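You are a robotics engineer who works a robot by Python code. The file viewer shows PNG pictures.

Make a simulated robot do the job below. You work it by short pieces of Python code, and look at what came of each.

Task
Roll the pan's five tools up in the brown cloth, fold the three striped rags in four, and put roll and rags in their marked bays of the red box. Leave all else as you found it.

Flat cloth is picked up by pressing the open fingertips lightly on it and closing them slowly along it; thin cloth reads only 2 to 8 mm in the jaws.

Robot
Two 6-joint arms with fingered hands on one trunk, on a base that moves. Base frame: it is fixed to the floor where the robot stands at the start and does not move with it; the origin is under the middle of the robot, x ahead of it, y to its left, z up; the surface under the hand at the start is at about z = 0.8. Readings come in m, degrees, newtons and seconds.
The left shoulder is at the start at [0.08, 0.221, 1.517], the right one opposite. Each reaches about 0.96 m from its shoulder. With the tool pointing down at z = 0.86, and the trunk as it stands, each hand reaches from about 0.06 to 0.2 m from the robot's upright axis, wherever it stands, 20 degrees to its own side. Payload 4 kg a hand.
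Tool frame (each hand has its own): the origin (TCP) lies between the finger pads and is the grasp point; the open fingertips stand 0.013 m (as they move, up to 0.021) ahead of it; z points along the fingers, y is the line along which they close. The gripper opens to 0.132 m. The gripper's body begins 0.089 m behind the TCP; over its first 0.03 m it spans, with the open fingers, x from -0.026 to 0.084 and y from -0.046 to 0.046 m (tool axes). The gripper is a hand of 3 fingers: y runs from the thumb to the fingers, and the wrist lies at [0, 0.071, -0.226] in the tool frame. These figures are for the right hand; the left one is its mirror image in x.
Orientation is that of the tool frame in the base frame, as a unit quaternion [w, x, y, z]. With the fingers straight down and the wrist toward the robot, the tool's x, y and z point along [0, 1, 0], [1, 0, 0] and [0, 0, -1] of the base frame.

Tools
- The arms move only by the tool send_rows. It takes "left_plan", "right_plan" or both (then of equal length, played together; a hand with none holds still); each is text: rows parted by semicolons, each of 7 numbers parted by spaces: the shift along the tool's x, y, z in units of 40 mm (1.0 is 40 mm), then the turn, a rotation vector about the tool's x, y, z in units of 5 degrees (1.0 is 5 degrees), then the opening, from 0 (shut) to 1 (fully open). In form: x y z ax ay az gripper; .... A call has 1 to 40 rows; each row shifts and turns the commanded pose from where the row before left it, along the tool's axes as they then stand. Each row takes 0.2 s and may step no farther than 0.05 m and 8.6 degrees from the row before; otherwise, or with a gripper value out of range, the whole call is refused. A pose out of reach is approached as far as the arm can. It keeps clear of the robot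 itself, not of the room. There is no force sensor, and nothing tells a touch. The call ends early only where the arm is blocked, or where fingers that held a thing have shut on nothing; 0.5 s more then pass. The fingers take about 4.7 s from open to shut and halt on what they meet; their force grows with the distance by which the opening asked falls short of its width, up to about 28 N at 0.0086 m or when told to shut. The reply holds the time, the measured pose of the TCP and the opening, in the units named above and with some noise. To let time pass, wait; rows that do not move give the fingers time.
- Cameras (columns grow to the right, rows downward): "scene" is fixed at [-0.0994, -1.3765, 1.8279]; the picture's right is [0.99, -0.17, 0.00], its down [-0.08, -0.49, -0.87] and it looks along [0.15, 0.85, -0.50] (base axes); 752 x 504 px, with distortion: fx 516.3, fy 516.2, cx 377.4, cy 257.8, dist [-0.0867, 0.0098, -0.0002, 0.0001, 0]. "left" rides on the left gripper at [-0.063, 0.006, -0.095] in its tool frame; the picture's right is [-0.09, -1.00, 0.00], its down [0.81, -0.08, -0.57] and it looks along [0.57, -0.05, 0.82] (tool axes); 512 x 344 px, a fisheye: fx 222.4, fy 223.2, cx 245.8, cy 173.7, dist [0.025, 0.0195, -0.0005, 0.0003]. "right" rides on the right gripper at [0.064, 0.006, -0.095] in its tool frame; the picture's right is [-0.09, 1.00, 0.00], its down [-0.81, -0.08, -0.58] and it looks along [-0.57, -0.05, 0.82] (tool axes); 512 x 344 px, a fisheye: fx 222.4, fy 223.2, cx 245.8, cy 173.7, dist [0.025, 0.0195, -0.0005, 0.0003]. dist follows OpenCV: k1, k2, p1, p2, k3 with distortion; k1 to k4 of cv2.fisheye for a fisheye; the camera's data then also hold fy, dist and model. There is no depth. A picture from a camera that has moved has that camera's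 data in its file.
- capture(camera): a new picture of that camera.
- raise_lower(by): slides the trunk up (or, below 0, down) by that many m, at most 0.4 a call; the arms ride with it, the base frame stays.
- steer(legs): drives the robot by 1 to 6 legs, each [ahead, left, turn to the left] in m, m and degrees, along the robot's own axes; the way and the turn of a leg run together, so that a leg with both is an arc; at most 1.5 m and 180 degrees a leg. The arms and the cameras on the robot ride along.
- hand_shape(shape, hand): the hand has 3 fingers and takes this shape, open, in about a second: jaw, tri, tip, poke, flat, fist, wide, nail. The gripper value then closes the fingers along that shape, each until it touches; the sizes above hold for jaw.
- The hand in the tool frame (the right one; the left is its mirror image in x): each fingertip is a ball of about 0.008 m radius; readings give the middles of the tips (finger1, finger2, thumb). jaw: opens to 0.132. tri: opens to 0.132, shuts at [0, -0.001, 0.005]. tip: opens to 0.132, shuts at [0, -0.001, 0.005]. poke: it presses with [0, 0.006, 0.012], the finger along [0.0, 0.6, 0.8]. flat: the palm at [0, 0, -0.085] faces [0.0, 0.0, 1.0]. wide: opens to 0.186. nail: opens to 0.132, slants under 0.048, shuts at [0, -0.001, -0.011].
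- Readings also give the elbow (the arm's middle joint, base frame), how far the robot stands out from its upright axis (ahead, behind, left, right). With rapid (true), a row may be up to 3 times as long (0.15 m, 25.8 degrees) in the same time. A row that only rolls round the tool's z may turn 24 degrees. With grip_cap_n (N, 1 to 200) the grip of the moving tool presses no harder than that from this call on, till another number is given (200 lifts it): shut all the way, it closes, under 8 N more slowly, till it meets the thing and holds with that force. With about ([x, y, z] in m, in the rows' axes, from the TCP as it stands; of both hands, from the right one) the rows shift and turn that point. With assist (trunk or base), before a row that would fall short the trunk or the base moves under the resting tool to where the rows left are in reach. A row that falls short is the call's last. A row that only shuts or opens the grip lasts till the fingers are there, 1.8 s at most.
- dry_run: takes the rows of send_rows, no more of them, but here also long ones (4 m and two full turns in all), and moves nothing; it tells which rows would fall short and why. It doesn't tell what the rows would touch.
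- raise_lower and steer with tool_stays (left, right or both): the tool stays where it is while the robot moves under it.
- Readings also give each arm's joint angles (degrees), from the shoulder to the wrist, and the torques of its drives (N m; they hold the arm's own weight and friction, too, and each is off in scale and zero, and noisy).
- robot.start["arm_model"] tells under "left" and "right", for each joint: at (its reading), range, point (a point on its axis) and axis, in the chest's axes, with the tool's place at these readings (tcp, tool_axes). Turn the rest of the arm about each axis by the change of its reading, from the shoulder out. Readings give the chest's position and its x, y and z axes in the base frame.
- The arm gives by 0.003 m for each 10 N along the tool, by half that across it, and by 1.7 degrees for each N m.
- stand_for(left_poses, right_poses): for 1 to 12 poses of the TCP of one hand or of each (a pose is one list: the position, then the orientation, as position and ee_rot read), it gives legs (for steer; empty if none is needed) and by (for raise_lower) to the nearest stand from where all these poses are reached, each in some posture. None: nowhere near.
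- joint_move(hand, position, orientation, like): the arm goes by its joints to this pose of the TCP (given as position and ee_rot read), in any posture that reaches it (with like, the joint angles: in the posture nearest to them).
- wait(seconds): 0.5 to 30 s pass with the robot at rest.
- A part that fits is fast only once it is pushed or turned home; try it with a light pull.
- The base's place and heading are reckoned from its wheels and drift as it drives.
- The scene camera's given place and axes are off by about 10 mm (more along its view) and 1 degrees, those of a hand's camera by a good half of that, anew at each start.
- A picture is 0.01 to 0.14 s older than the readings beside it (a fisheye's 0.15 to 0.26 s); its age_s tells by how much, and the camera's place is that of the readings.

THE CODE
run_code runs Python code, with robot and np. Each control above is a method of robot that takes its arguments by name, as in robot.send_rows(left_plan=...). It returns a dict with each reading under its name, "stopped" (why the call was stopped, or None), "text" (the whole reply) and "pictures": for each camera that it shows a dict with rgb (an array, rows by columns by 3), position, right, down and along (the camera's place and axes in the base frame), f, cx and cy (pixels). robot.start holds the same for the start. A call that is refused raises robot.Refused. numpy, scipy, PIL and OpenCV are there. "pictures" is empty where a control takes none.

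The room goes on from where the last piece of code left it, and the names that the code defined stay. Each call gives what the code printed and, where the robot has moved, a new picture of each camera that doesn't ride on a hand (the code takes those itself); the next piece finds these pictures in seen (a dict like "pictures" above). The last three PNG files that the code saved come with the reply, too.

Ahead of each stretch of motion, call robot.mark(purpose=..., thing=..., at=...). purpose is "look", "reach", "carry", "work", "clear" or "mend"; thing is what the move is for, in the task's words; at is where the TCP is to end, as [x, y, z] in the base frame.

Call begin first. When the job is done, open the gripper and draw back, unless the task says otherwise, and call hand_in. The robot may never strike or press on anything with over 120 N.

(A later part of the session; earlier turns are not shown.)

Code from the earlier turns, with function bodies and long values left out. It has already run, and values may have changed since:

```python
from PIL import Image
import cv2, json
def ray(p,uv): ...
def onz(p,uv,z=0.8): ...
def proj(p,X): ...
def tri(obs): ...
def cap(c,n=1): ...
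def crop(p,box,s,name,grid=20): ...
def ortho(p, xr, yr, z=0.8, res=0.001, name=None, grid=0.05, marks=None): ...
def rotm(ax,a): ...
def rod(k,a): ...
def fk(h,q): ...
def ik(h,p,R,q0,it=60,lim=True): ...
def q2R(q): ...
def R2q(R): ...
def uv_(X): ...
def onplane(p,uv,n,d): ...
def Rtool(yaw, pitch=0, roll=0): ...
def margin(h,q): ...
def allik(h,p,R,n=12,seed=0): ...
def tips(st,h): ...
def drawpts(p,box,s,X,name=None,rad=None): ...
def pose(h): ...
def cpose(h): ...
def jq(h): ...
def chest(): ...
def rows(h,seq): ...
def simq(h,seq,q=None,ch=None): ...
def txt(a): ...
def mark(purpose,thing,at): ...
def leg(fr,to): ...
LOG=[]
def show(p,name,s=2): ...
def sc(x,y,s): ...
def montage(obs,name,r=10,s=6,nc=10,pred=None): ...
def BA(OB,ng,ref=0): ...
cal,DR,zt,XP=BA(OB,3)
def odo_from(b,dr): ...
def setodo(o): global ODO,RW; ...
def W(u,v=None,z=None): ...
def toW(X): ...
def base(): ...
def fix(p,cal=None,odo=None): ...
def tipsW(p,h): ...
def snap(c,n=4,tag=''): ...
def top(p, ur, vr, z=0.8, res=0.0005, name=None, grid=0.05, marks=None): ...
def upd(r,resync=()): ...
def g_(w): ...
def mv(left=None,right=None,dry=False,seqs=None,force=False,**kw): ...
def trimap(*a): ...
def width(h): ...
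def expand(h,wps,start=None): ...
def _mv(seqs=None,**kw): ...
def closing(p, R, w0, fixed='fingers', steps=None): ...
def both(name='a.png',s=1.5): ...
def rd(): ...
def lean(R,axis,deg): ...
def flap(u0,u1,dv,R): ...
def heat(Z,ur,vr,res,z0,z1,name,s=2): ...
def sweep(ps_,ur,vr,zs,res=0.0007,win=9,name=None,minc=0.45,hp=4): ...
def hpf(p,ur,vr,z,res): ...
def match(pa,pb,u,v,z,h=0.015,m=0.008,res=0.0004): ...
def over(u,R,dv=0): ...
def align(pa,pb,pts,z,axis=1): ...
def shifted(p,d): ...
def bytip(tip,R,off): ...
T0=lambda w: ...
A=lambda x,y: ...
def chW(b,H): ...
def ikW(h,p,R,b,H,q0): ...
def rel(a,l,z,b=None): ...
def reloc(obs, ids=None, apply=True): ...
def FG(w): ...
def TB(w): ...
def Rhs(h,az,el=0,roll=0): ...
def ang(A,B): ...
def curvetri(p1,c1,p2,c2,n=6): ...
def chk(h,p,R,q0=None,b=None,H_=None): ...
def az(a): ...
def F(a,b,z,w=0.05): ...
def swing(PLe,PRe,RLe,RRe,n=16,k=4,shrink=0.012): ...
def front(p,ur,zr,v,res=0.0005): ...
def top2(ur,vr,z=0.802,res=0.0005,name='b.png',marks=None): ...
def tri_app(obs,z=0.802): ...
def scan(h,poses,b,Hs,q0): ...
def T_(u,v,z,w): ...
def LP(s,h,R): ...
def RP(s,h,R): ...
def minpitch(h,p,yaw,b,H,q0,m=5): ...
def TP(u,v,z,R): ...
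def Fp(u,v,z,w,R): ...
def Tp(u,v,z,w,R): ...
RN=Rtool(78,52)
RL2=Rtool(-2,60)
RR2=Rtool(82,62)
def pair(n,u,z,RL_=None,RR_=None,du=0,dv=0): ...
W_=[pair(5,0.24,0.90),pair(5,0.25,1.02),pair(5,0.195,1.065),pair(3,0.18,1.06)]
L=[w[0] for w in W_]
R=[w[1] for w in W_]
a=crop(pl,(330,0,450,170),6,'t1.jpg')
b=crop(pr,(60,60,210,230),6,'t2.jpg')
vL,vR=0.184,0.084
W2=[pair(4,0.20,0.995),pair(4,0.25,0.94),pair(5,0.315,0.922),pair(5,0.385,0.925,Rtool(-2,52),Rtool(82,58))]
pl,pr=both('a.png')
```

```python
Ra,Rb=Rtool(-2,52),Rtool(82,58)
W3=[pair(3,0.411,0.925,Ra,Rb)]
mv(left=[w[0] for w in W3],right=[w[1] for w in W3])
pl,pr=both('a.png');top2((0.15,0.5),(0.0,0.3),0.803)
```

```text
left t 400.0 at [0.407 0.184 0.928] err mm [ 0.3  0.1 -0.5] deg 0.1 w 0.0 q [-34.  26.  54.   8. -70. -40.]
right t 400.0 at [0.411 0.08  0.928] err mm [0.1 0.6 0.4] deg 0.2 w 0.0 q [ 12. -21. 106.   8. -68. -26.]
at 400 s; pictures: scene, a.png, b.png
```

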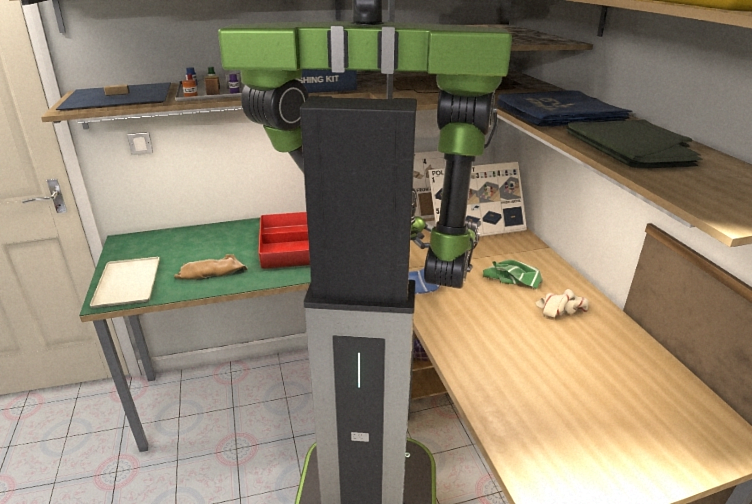

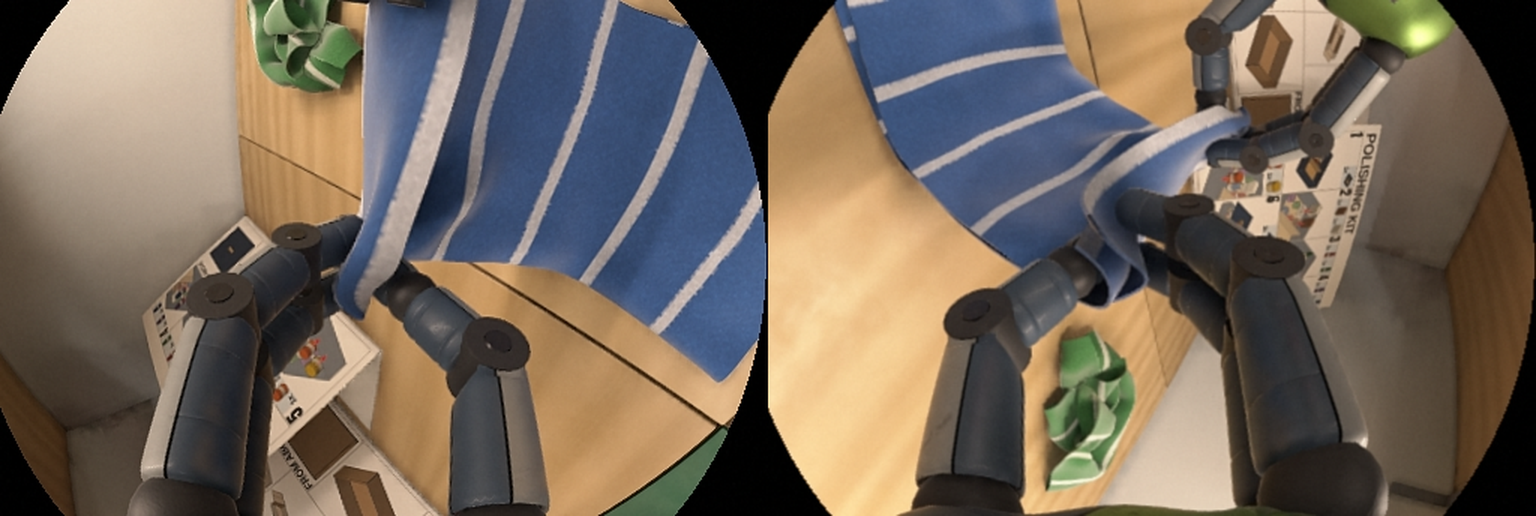

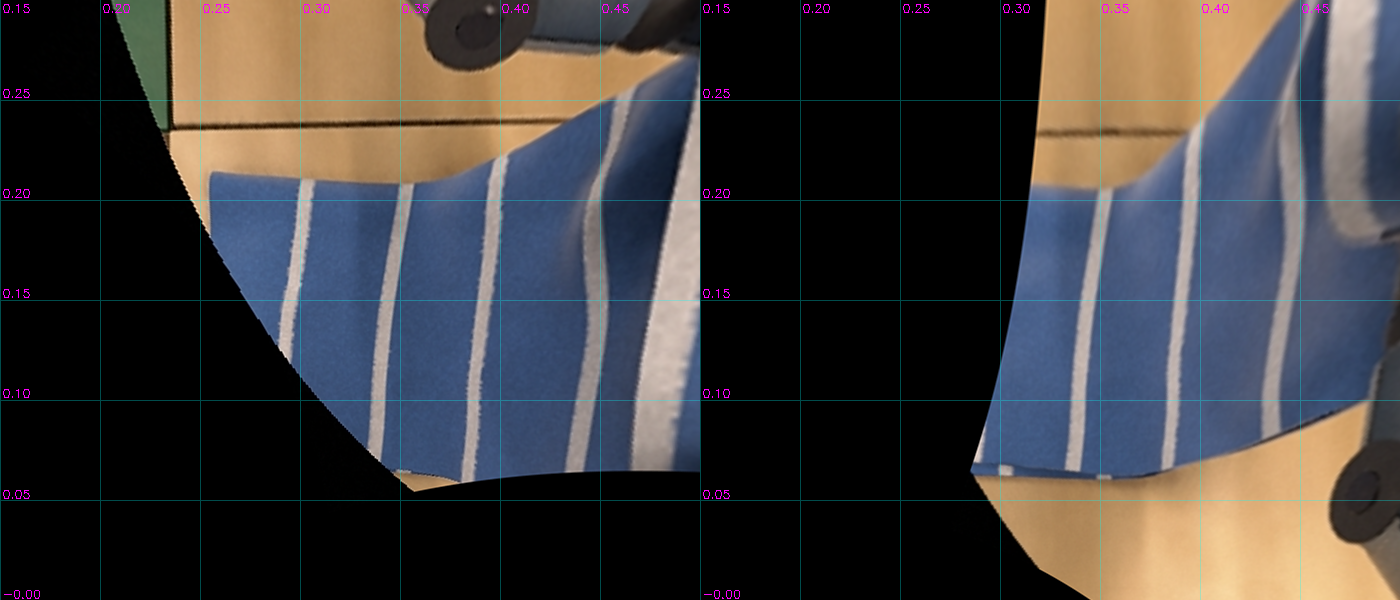

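```python
Ra,Rb=Rtool(-2,46),Rtool(84,46)
W3=[pair(4,0.358,0.882,Rtool(-2,49),Rtool(83,52),-0.004),pair(4,0.315,0.843,Ra,Rb,-0.004),pair(3,0.292,0.826,Ra,Rb,-0.004)]
mv(left=[w[0] for w in W3],right=[w[1] for w in W3],dry=True)
mark('work','blue rag',(0.28,0.134,0.823))
mv(left=[w[0] for w in W3],right=[w[1] for w in W3])
pl,pr=both('a.png');top2((0.15,0.5),(0.0,0.3),0.803);rd()
```

```text
left n 11 step 0.020 rot 0.8 ikerr 0.0001@10 margin [ 74.  83.  49. 156.  45. 124.] dq 1 qend [-26.  17.  51.   5. -65. -48.]
right n 11 step 0.021 rot 1.5 ikerr 0.0001@10 margin [ 90.  45.  42. 158.  45. 149.] dq 4 qend [-17. -17.  90.  -1. -67.   4.]
left t 402.7 at [0.288 0.183 0.829] err mm [-0.6 -1.  -0.7] deg 0.2 w 0.0 q [-27.  17.  52.   5. -65. -48.]
right t 402.7 at [0.288 0.081 0.83 ] err mm [0.5 0.1 0.6] deg 0.3 w 0.0 q [-17. -18.  90.  -1. -67.   4.]
left tipsW [[0.2954, 0.1705, 0.8276], [0.2956, 0.1946, 0.8275], [0.2874, 0.184, 0.8214]] tool [[-0.0123, 0.0047, 0.0066], [0.0118, 0.0042, 0.0062], [0.0009, -0.0057, 0.0048]] tq [2.3, 14.99, -0.59, 7.91, -0.19, 0.79, 0.24]
right tipsW [[0.2759, 0.0893, 0.829], [0.3012, 0.0865, 0.829], [0.2876, 0.0781, 0.8216]] tool [[0.0131, 0.0044, 0.0061], [-0.0123, 0.0042, 0.0061], [0.0003, -0.0078, 0.0041]] tq [2.01, 1.01, -0.16, 4.93, -0.38, -0.71, 0.0]
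at 403 s; pictures: scene, a.png, b.png
```

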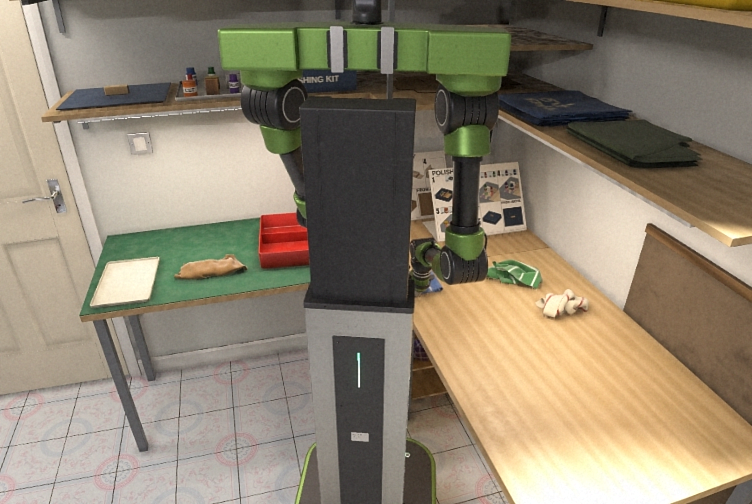

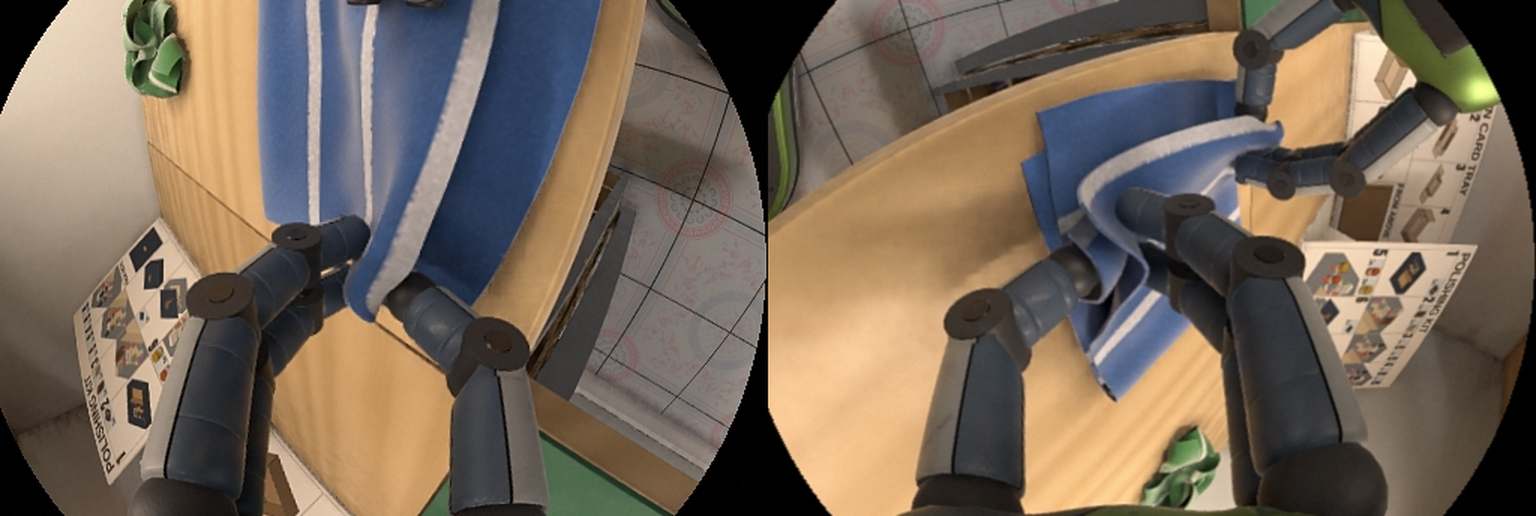

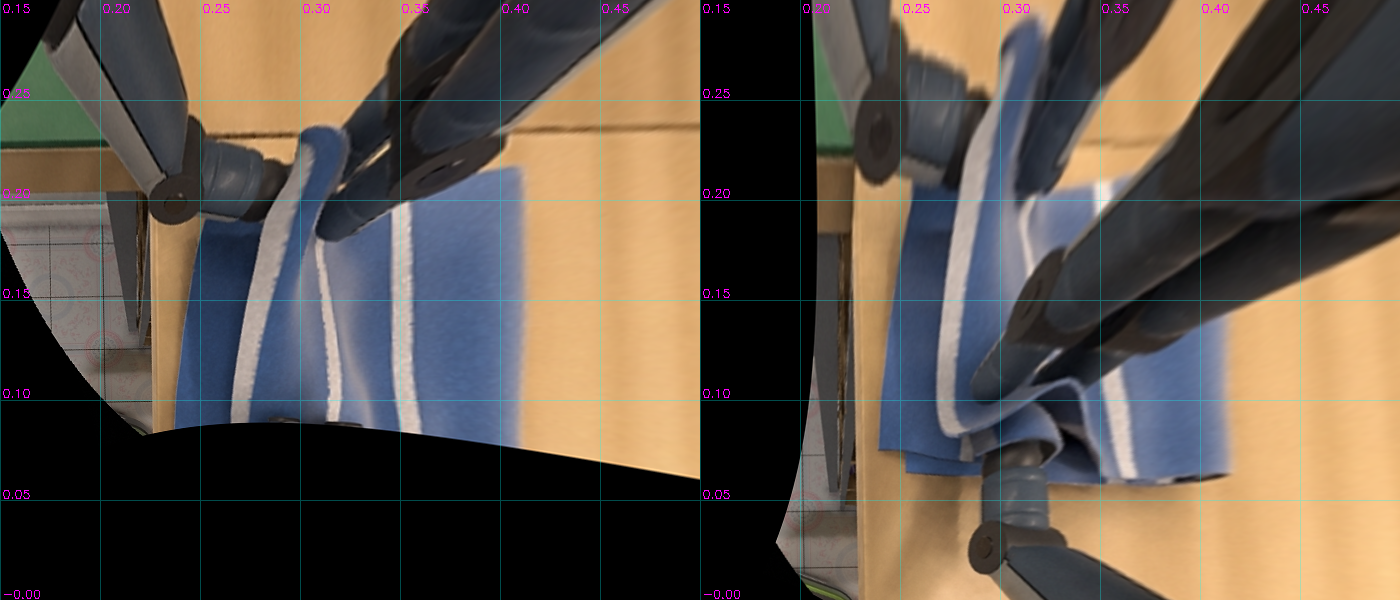

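```python
vL,vR=0.184,0.086
Ra,Rb=Rtool(-2,44),Rtool(84,44)
W3=[pair(6,0.26,0.8185,Ra,Rb,-0.004)]
mv(left=[w[0] for w in W3],right=[w[1] for w in W3])
pl,pr=both('a.png');top2((0.15,0.5),(0.0,0.3),0.803);rd()
```

```text
left t 404.4 at [0.256 0.184 0.822] err mm [-0.2 -0.2 -0.2] deg 0.2 w 0.0 q [-24.  14.  56.   3. -67. -49.]
right t 404.4 at [0.256 0.083 0.822] err mm [ 0.7 -0.  -0.2] deg 0.5 w 0.0 q [-24. -16.  88.  -1. -68.  11.]
left tipsW [[0.2638, 0.1713, 0.8204], [0.2641, 0.1954, 0.8204], [0.2556, 0.1848, 0.8145]] tool [[-0.0123, 0.0047, 0.0066], [0.0118, 0.0042, 0.0062], [0.0009, -0.0057, 0.0048]] tq [0.9, 14.15, -0.69, 7.02, -0.1, 0.47, 0.23]
right tipsW [[0.2447, 0.0897, 0.8198], [0.2693, 0.0884, 0.8205], [0.2557, 0.0799, 0.8135]] tool [[0.0123, 0.0027, 0.0056], [-0.0123, 0.0042, 0.0061], [0.0003, -0.0078, 0.0041]] tq [2.8, 3.0, 0.51, 5.62, -0.18, -0.61, 0.09]
at 404 s; pictures: scene, a.png, b.png
```

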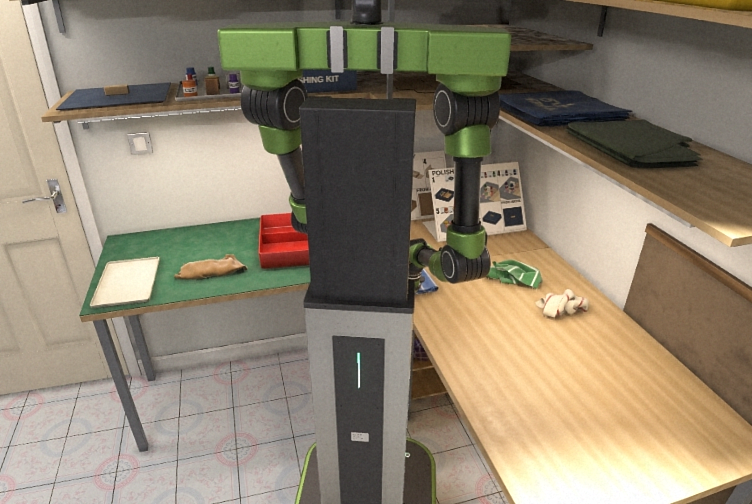

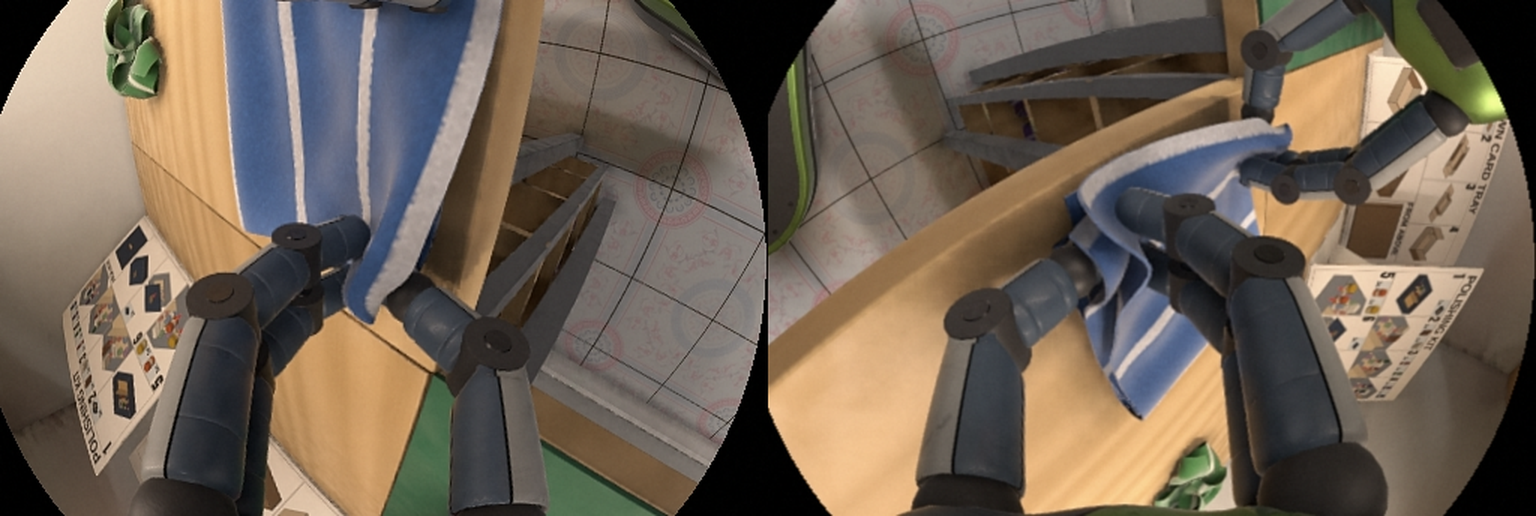

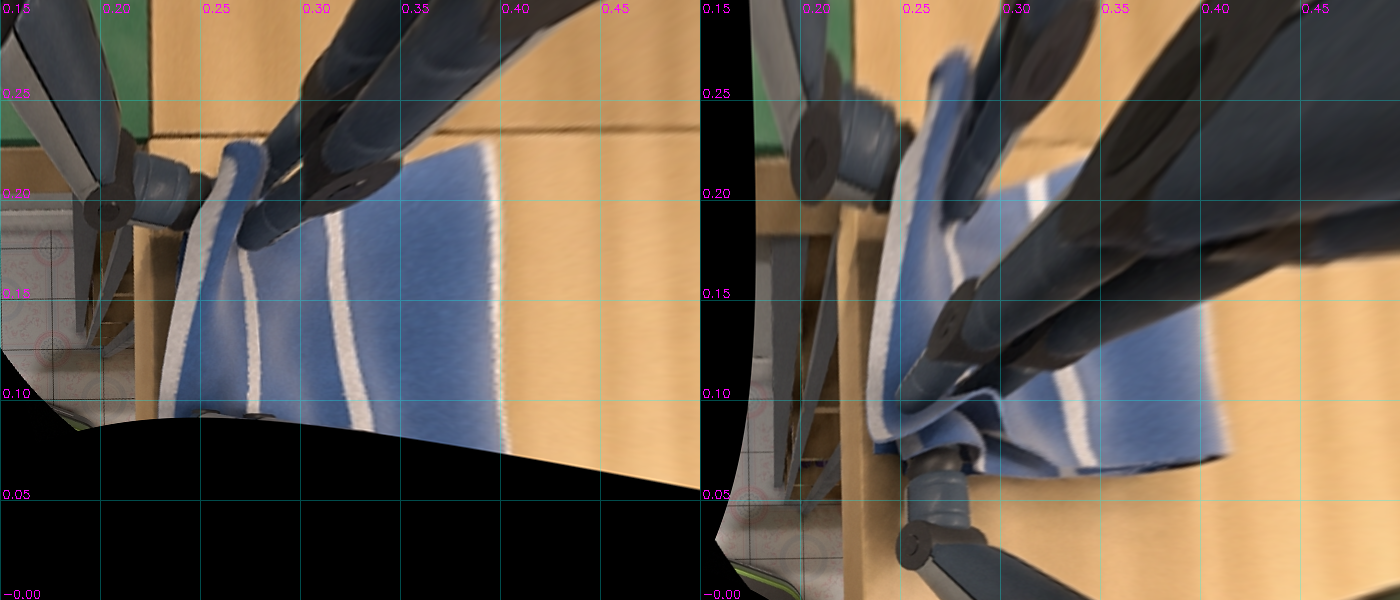

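```python
tl=np.array([0.2556+0.007,0.1848,0.8145]);tr=np.array([0.2557+0.011,0.0799,0.8140])
L=[(2,bytip(tl,Ra,TB(-0.007)),Ra,None),(3,bytip(tl,Ra,TB(0.016)),Ra,g_(0.016)),(4,bytip(tl+[-0.008,0.04,0.001],Ra,TB(0.016)),Ra,None),(5,(0.235,0.215,0.90),Rtool(-2,44),g_(0.04))]
R=[(2,bytip(tr,Rb,TB(-0.003)),Rb,None),(3,bytip(tr,Rb,TB(0.016)),Rb,g_(0.016)),(4,bytip(tr+[0,-0.04,0],Rb,TB(0.016)),Rb,None),(5,(0.30,0.045,0.90),Rtool(82,42),g_(0.04))]
mark('clear','blue rag',(0.27,0.13,0.90))
mv(left=L,right=R)
pl,pr=both('a.png');top2((0.15,0.5),(0.0,0.3),0.805);rd()
```

```text
left t 407.8 at [0.235 0.216 0.9  ] err mm [-0.2  0.9  0.1] deg 0.1 w 0.0398 q [-20.  11.  74.   3. -82. -53.]
right t 407.8 at [0.3   0.045 0.9  ] err mm [ 0.2 -0.2  0.1] deg 0.3 w 0.0406 q [-14. -24. 108.   0. -82.   2.]
left tipsW [[0.2588, 0.2026, 0.9155], [0.2586, 0.2269, 0.9159], [0.217, 0.2162, 0.8774]] tool [[-0.0124, 0.0283, 0.0059], [0.0119, 0.0278, 0.0048], [-0.0003, -0.0285, 0.004]] tq [0.48, 11.94, -0.39, 7.77, 0.32, 0.09, -0.03]
right tipsW [[0.2915, 0.0699, 0.9157], [0.3154, 0.0667, 0.915], [0.2977, 0.0261, 0.8773]] tool [[0.0121, 0.028, 0.0044], [-0.012, 0.0277, 0.0049], [-0.0003, -0.0293, 0.0042]] tq [2.43, 1.75, 0.05, 6.38, -0.42, -0.21, 0.03]
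at 408 s; pictures: scene, a.png, b.png
```

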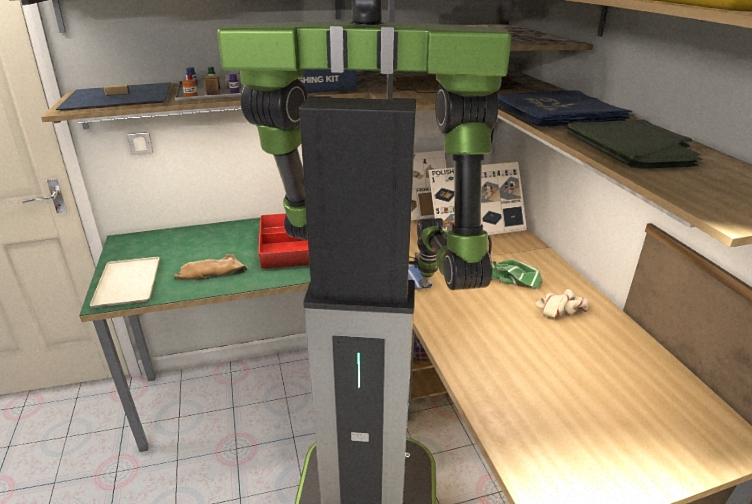

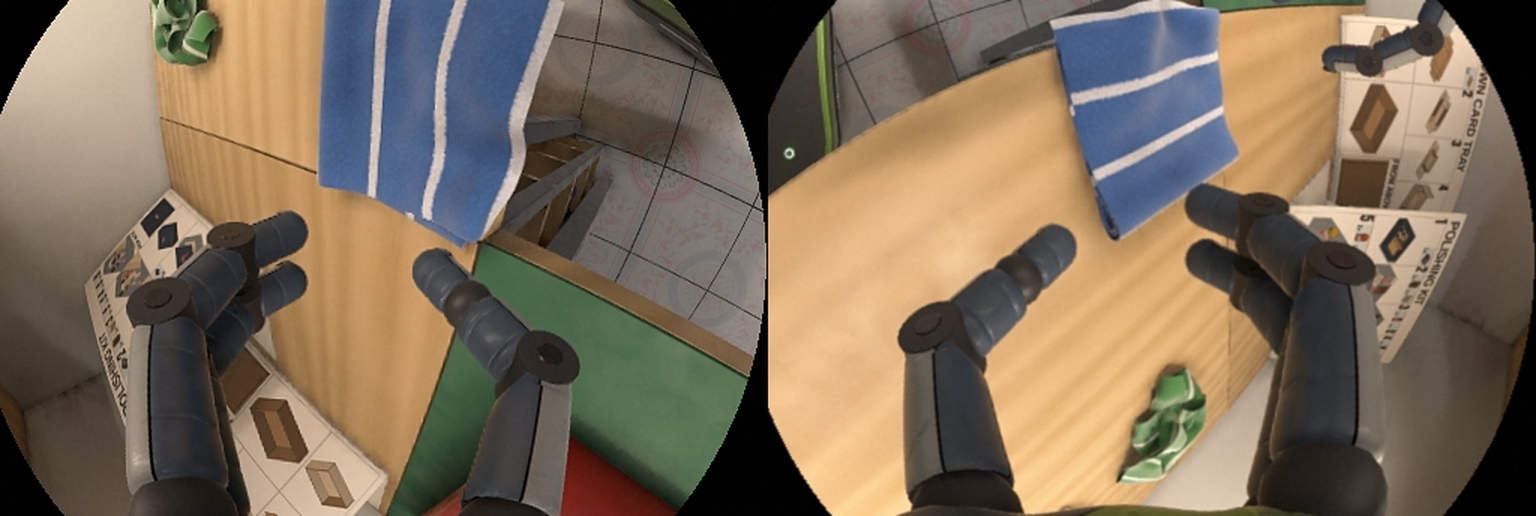

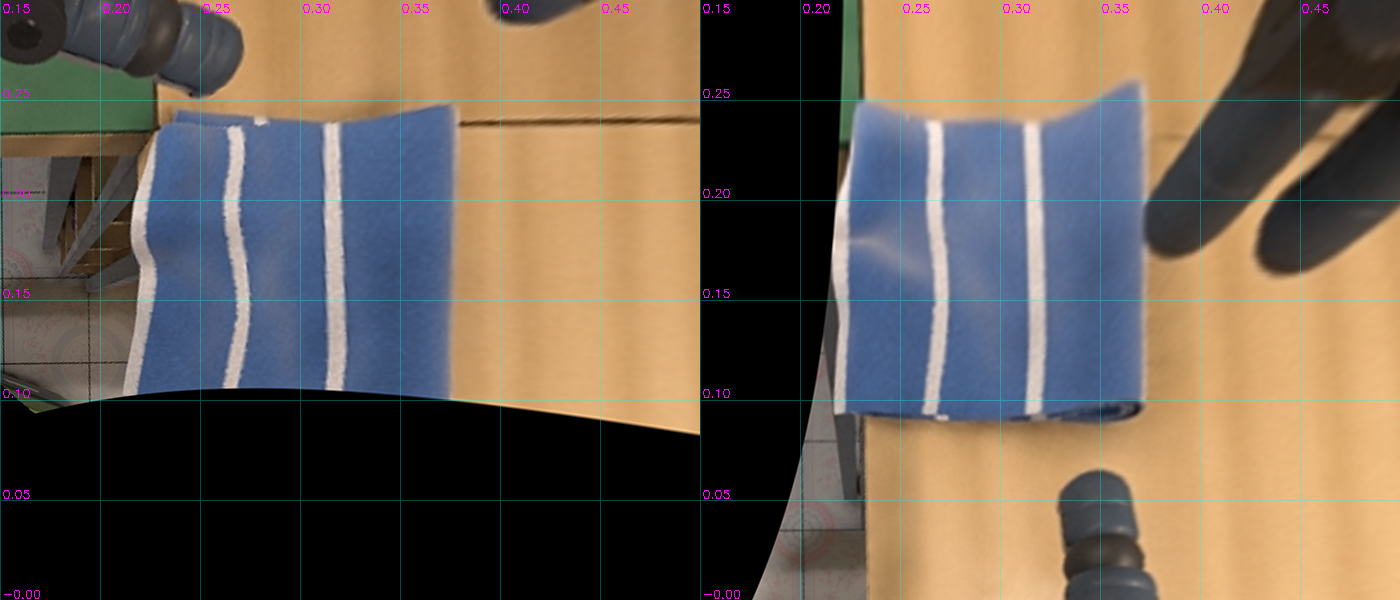

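```python
crop(pr,(170,0,330,170),6,'a.png')
print(len(LOG));
for q in LOG[-60:]:
    f=fix(q)
    if q['cam']!='scene':
        uv=proj(f,[[0.68,0.07,0.82]])[0];d=np.array([0.68,0.07,0.82])-f['position']
        if d@f['along']>0.3*np.linalg.norm(d) and 20<uv[0]<490 and 25<uv[1]<320: print(q['id'],q['cam'],f['position'].round(2),uv.round(),'dist %.2f'%np.linalg.norm(d))
```

```text
207
147 left [0.12 0.11 0.85] [173.  57.] dist 0.56
148 right [0.43 0.01 0.94] [240. 287.] dist 0.28
149 left [0.12 0.05 0.85] [173.  82.] dist 0.56
150 left [0.14 0.07 0.91] [200.  71.] dist 0.55
151 right [0.26 0.   0.91] [296. 293.] dist 0.43
152 left [0.14 0.07 0.91] [200.  71.] dist 0.55
153 right [0.36 0.03 0.91] [279. 292.] dist 0.33
154 left [0.14 0.07 0.91] [200.  71.] dist 0.55
155 right [0.39 0.02 0.91] [281. 281.] dist 0.30
157 right [0.43 0.16 1.  ] [152. 302.] dist 0.32
158 left [0.12 0.11 0.86] [180.  73.] dist 0.56
159 right [0.4  0.04 0.91] [276. 283.] dist 0.30
161 left [0.11 0.08 0.85] [176.  83.] dist 0.57
162 right [0.38 0.01 0.9 ] [299. 272.] dist 0.31
164 left [0.11 0.08 0.85] [176.  84.] dist 0.57
165 right [ 0.43 -0.04  0.99] [271. 211.] dist 0.33
167 left [0.07 0.13 0.84] [168.  76.] dist 0.61
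168 left [0.13 0.13 0.85] [154.  66.] dist 0.56
169 left [0.12 0.13 0.86] [157.  65.] dist 0.56
170 left [0.14 0.12 0.93] [188.  58.] dist 0.55
171 right [ 0.43 -0.04  0.99] [271. 211.] dist 0.33
172 left [0.09 0.07 1.11] [252.  34.] dist 0.65
173 right [ 0.43 -0.04  0.99] [271. 211.] dist 0.33
174 left [0.32 0.07 1.  ] [158.  32.] dist 0.40
176 left [0.35 0.06 0.97] [109.  46.] dist 0.36
177 left [0.31 0.06 1.15] [293.  43.] dist 0.50
178 left [0.14 0.06 0.9 ] [175.  34.] dist 0.54
179 right [ 0.43 -0.04  0.99] [271. 211.] dist 0.33
183 left [0.38 0.06 0.98] [120.  38.] dist 0.34
184 left [0.21 0.06 0.93] [111.  39.] dist 0.48
185 left [0.33 0.07 1.01] [173.  33.] dist 0.39
186 left [0.1  0.11 0.86] [150.  30.] dist 0.59
187 left [0.12 0.11 0.83] [135.  32.] dist 0.56
188 left [0.12 0.11 0.82] [130.  32.] dist 0.56
189 left [0.13 0.11 0.86] [149.  29.] dist 0.55
190 right [ 0.13 -0.01  0.86] [305. 312.] dist 0.56
191 left [0.13 0.11 0.86] [149.  28.] dist 0.55
193 left [0.09 0.11 1.11] [232.  26.] dist 0.66
194 right [0.11 0.   1.12] [194. 291.] dist 0.65
195 left [0.09 0.11 1.11] [232.  26.] dist 0.66
196 right [0.11 0.   1.12] [194. 291.] dist 0.65
198 right [0.31 0.01 0.99] [217. 284.] dist 0.41
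200 right [0.34 0.01 0.99] [213. 279.] dist 0.39
203 left [0.19 0.11 0.89] [84. 26.] dist 0.50
206 right [ 0.23 -0.01  0.98] [264. 289.] dist 0.48
at 408 s; pictures: a.png
```

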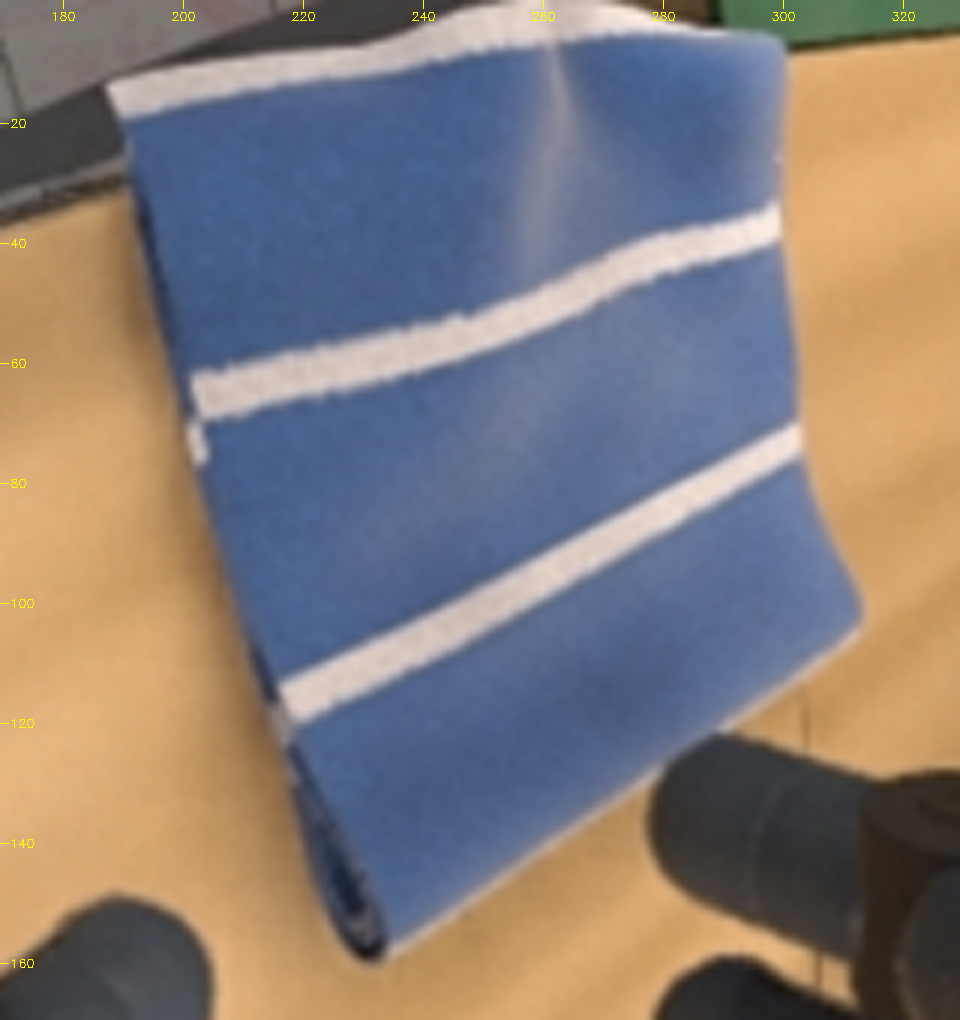

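```python
def view(p,c,half=0.16,n=640,up=(0,0,1)):
    # virtual pinhole view aimed at point c
    c=np.array(c,float);z=c-p['position'];d=np.linalg.norm(z);z/=d;x=np.cross(z,up);x/=np.linalg.norm(x);y=np.cross(z,x)
    s=np.linspace(-half,half,n);A,B=np.meshgrid(s,s)
    X=c+A.ravel()[:,None]*x+B.ravel()[:,None]*y
    uv=proj(p,X).reshape(n,n,2).astype(np.float32)
    im=np.ascontiguousarray(cv2.remap(p['rgb'],uv[...,0],uv[...,1],cv2.INTER_CUBIC))
    cv2.putText(im,'%s %s'%(p.get('id'),p['position'].round(2)),(4,14),0,0.5,(255,255,0),1)
    return im,uv
VW={}
def views(ids,c,name,half=0.15,n=520,cols=3):
    ims=[]
    for i in ids:
        p=fix(LOG[i]) if isinstance(i,int) else i
        im,uv=view(p,c,half,n);VW[len(ims)]=(p,uv);ims.append(im)
    while len(ims)%cols: ims.append(np.zeros_like(ims[0]))
    Image.fromarray(np.vstack([np.hstack(ims[k:k+cols]) for k in range(0,len(ims),cols)])).save(name);VW['n']=n;VW['cols']=cols
def vp(x,y):
    n=VW['n'];k=int(y//n)*VW['cols']+int(x//n);p,uv=VW[k]
    return p,cv2.remap(uv,np.float32([[x%n]]),np.float32([[y%n]]),cv2.INTER_LINEAR)[0,0].astype(float)
def vtri(*pts):
    X,e=tri([vp(*q) for q in pts]);return X.round(4),[x.tolist() for x in e]
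ps=snap('scene',8)
views([165,148,157,177,183,ps],(0.68,0.07,0.82),'a.png')
```

```text
at 408 s; pictures: a.png
```

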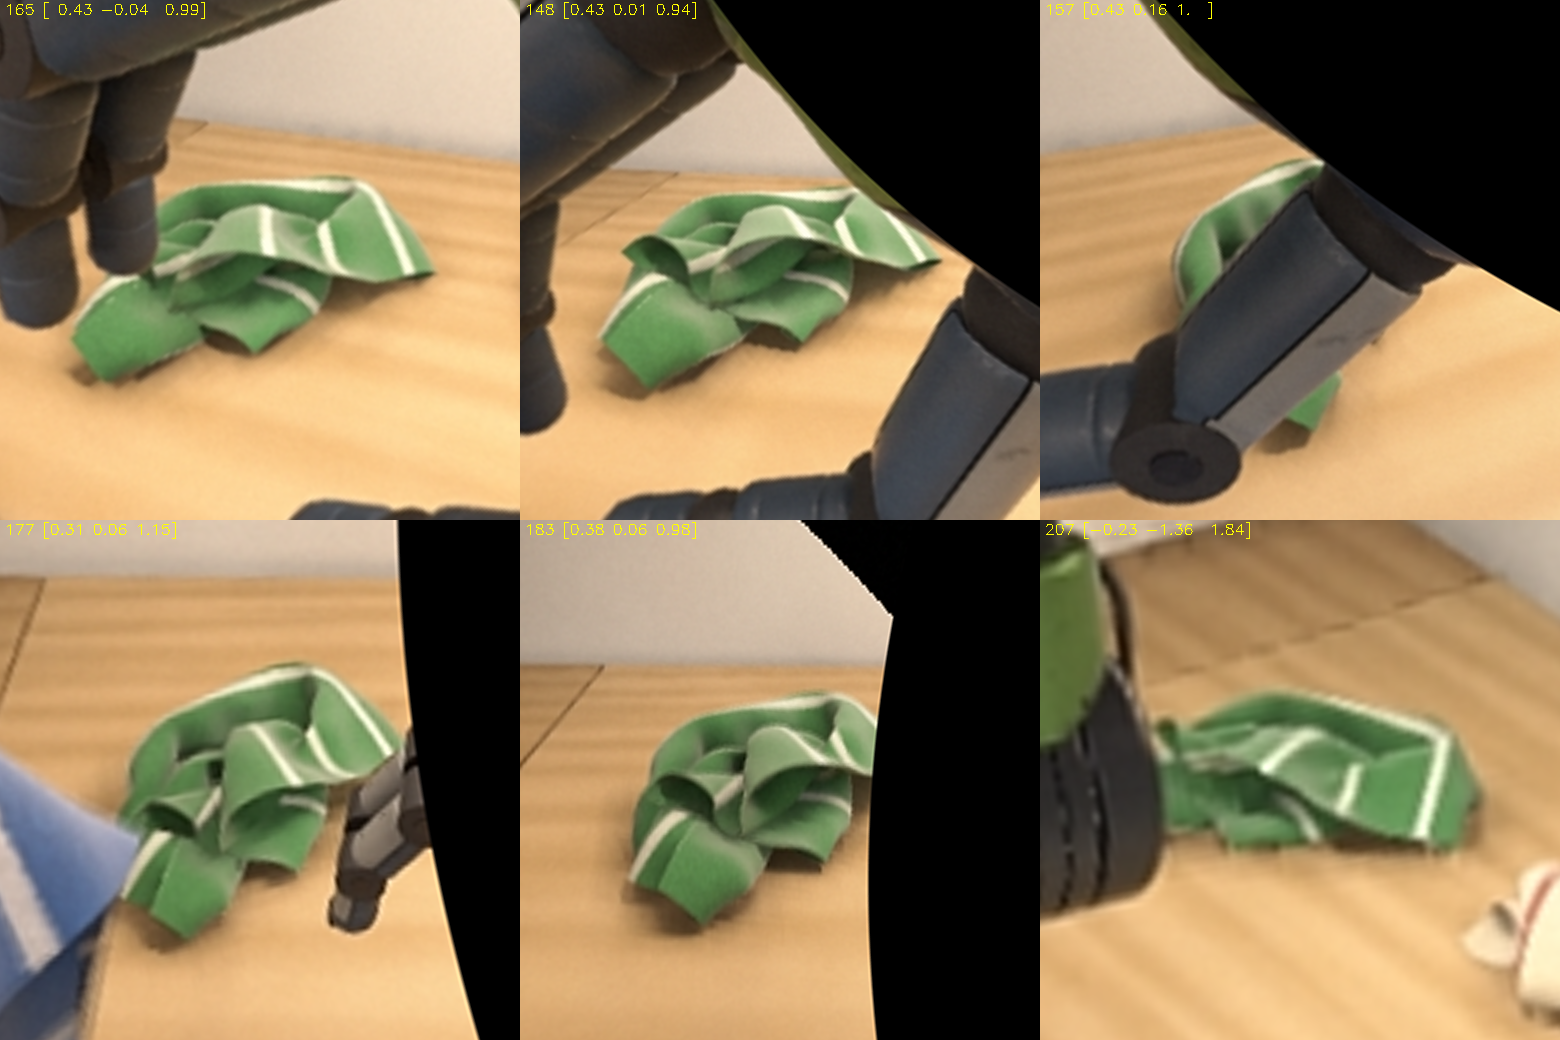

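```python
print('gA',vtri((104,381),(648,389),(187,938),(705,925)))
print('gA left',vtri((72,340),(600,338),(123,893),(629,882)))
print('gA right',vtri((201,333),(741,334),(243,880),(766,865)))
print('gB',vtri((252,352),(802,342),(295,871),(822,866)))
print('g1',vtri((436,273),(942,261),(1452,851)))
print('top edge',vtri((272,253),(808,240),(295,785),(836,762)))
views([148,159,155,183,176,174],(0.61,0.07,0.81),'a.png',half=0.07)
```

```text
gA (array([0.577, 0.103, 0.803]), [[-0.2, 0.6], [0.4, 0.4], [0.9, -0.7], [-0.3, 1.8]])
gA left (array([0.599, 0.139, 0.807]), [[3.3, 3.6], [-0.4, -1.2], [2.1, 0.2], [1.0, -0.4]])
gA right (array([0.619, 0.076, 0.806]), [[-1.3, -1.7], [0.2, -1.3], [-1.2, -1.1], [-1.0, 0.6]])
gB (array([0.625, 0.048, 0.802]), [[-0.6, 0.5], [0.8, -1.6], [0.5, -0.7], [-1.4, 0.8]])
g1 (array([ 0.722, -0.025,  0.809]), [[-0.7, -0.6], [-0.4, -0.2], [0.2, -0.5]])
top edge (array([0.641, 0.046, 0.851]), [[-0.4, -0.9], [0.2, 1.6], [0.4, -2.3], [0.3, 4.3]])
at 408 s; pictures: a.png
```

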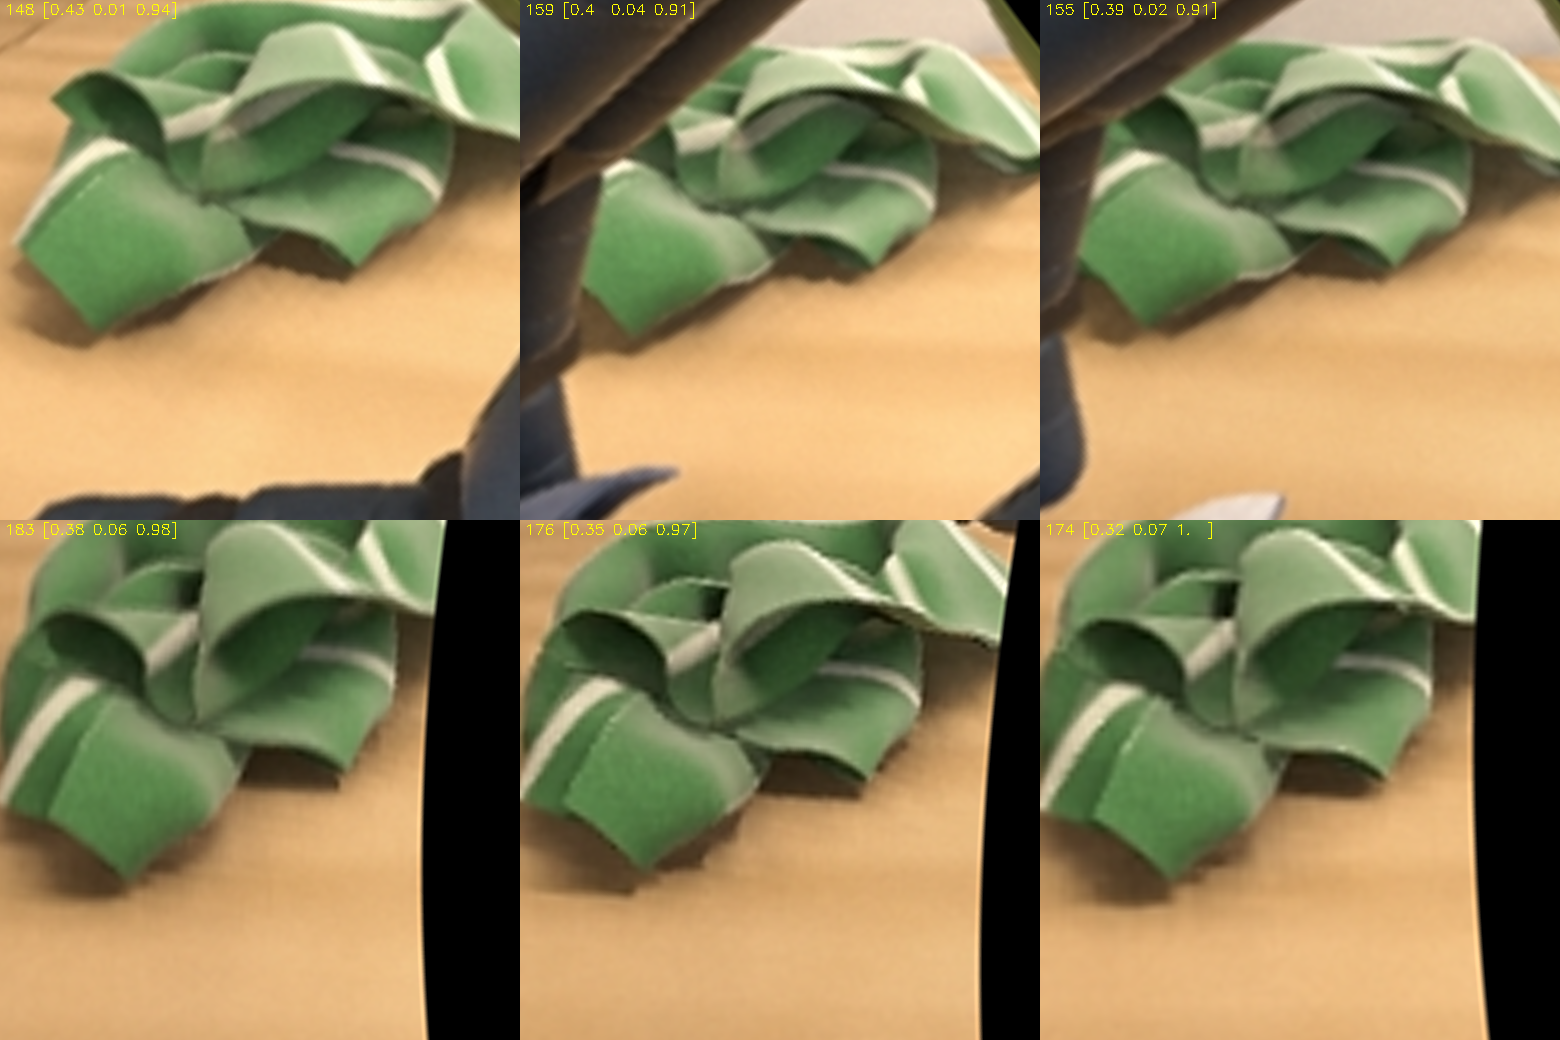

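```python
views([148,183,177,174,147,158],(0.625,0.11,0.835),'a.png',half=0.05)
ids=[q['id'] for q in LOG[:147] if q['cam']!='scene']
for i in ids:
    f=fix(LOG[i]);X=np.array([0.625,0.11,0.835]);uv=proj(f,[X])[0];d=X-f['position']
    if d@f['along']>0.3*np.linalg.norm(d) and 20<uv[0]<490 and 15<uv[1]<330 and np.linalg.norm(d)<0.45: print(i,LOG[i]['cam'],f['position'].round(2),uv.round(),'dist %.2f'%np.linalg.norm(d))
```

```text
1 left [0.34 0.12 1.05] [139.  49.] dist 0.36
112 right [0.36 0.01 1.08] [232. 178.] dist 0.37
116 right [0.36 0.01 1.08] [232. 178.] dist 0.37
120 right [ 0.38 -0.05  1.12] [411. 192.] dist 0.41
123 right [ 0.38 -0.05  1.12] [411. 192.] dist 0.41
132 right [ 0.4  -0.04  1.18] [128. 194.] dist 0.43
135 right [ 0.4  -0.04  1.18] [128. 194.] dist 0.43
139 right [0.4  0.1  0.93] [207. 316.] dist 0.25
142 right [0.4  0.07 0.9 ] [254. 319.] dist 0.24
144 right [0.43 0.01 0.97] [250. 232.] dist 0.26
at 408 s; pictures: a.png
```

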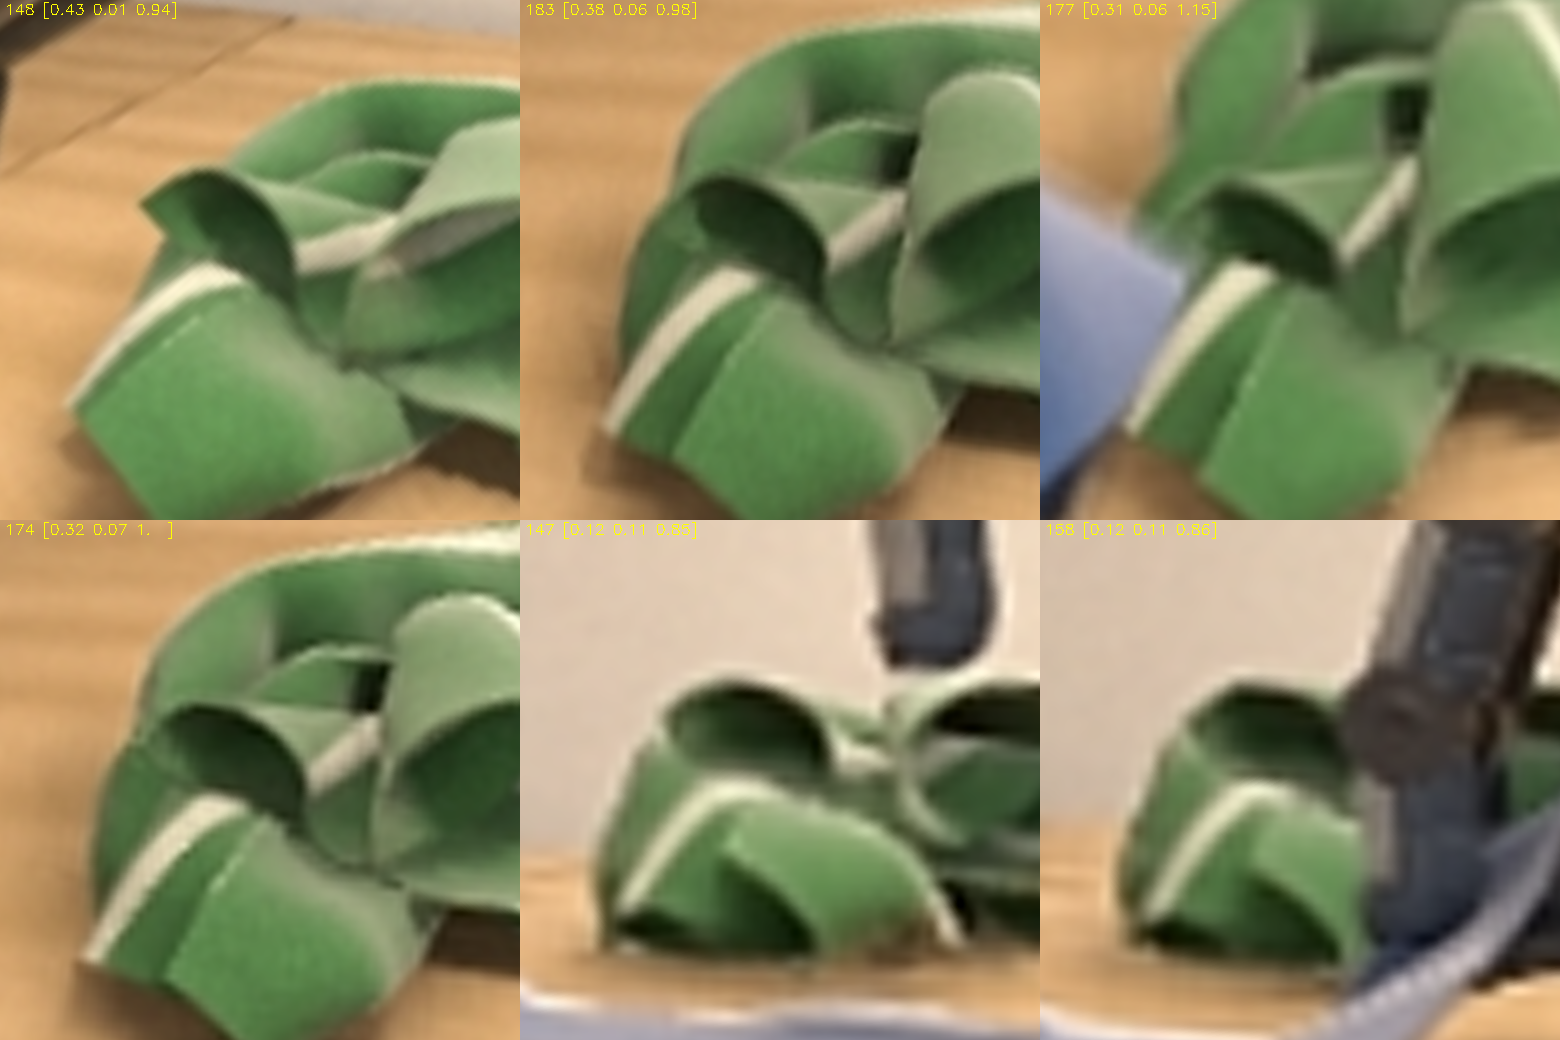

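```python
print('tip',vtri((141,204),(140,738),(662,722)))
print('top',vtri((205,170),(742,172),(1258,186),(740,678)))
print('base',vtri((297,265),(826,262),(1338,258),(832,755)))
print('apex back',vtri((385,213),(895,190),(1403,160)))
b2=(0.12,-0.2,40)
scan('left',[((0.56,0.115,0.87),Rtool(0,55)),((0.63,0.115,0.85),Rtool(0,60)),((0.55,0.1,1.1),Rtool(15,65)),((0.5,0.05,1.21),Rtool(20,74))],b2,(1.543,1.52),[-10,10,60,0,-60,-30])
print(leg(base(),b2))
print(XP)
```

```text
tip (array([0.618, 0.132, 0.846]), [[0.5, 0.3], [0.2, 0.1], [0.1, -0.2]])
top (array([0.622, 0.118, 0.855]), [[-0.2, 2.2], [0.4, 0.9], [0.7, 0.2], [-0.0, 0.1]])
base (array([0.621, 0.101, 0.839]), [[1.1, 0.5], [-0.7, 0.4], [0.8, -0.7], [0.5, 0.3]])
apex back (array([0.65 , 0.093, 0.839]), [[-0.5, 1.3], [-0.0, 1.4], [0.5, -0.2]])
1.543  | ok j5  53 | ok j3  49 | ok j5  28 | ok j3  11
1.52  | ok j5  48 | ok j3  57 | ok j5  24 | ok j3   9
[0.11351518370237783, -0.03422758219705466, -30.435175764415607]
{'GFL': array([-0.863,  0.831,  0.799]), 'GNL': array([-0.854,  0.23 ,  0.799]), 'J': array([0.229, 0.238, 0.799]), 'JW': array([0.947, 0.251, 0.799]), 'b1': array([0.438, 0.008, 0.803]), 'b2': array([0.258, 0.095, 0.801]), 'b3': array([ 0.348, -0.029,  0.823]), 'bFL': array([-0.193,  0.702,  0.872]), 'cFR': array([-0.266,  0.691,  0.801]), 'cNL': array([-0.551,  0.27 ,  0.801]), 'cNR': array([-0.271,  0.268,  0.802]), 'dL': array([-0.2  ,  0.557,  0.862]), 'g1': array([ 0.722, -0.025,  0.81 ]), 'k1': array([0.507, 0.404, 0.802]), 'k2': array([0.926, 0.41 , 0.801]), 'k3': array([0.245, 0.629, 0.801]), 'k4': array([0.242, 0.77 , 1.067])}
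at 408 s; pictures: none, as the robot has not moved
```

```python
mark('reach','green rag',(0.545,0.118,0.90))
r=robot.steer(legs=[leg(base(),b2)]);upd(r,('left','right'));print(r['stopped'],base(),pose('left')[0],pose('right')[0])
pl,pr=both('a.png')
views([pl,pr,148],(0.625,0.11,0.835),'b.png',half=0.06)
print(proj(pl,[XP['k1'],XP['JW'],XP['k2'],XP['g1']]),proj(pr,[XP['k1'],XP['JW'],XP['k2'],XP['g1']]))
```

```text
None (0.11826331902866001, -0.20265789791953837, 40.3351757644156) [0.544 0.119 0.9  ] [ 0.515 -0.062  0.9  ]
[[374.352 346.452]
 [179.431 218.395]
 [206.709 273.447]
 [173.557  63.832]] [[346.969 -85.938]
 [366.791 118.856]
 [384.696  72.626]
 [289.375 178.706]]
at 410 s; pictures: scene, a.png, b.png
```

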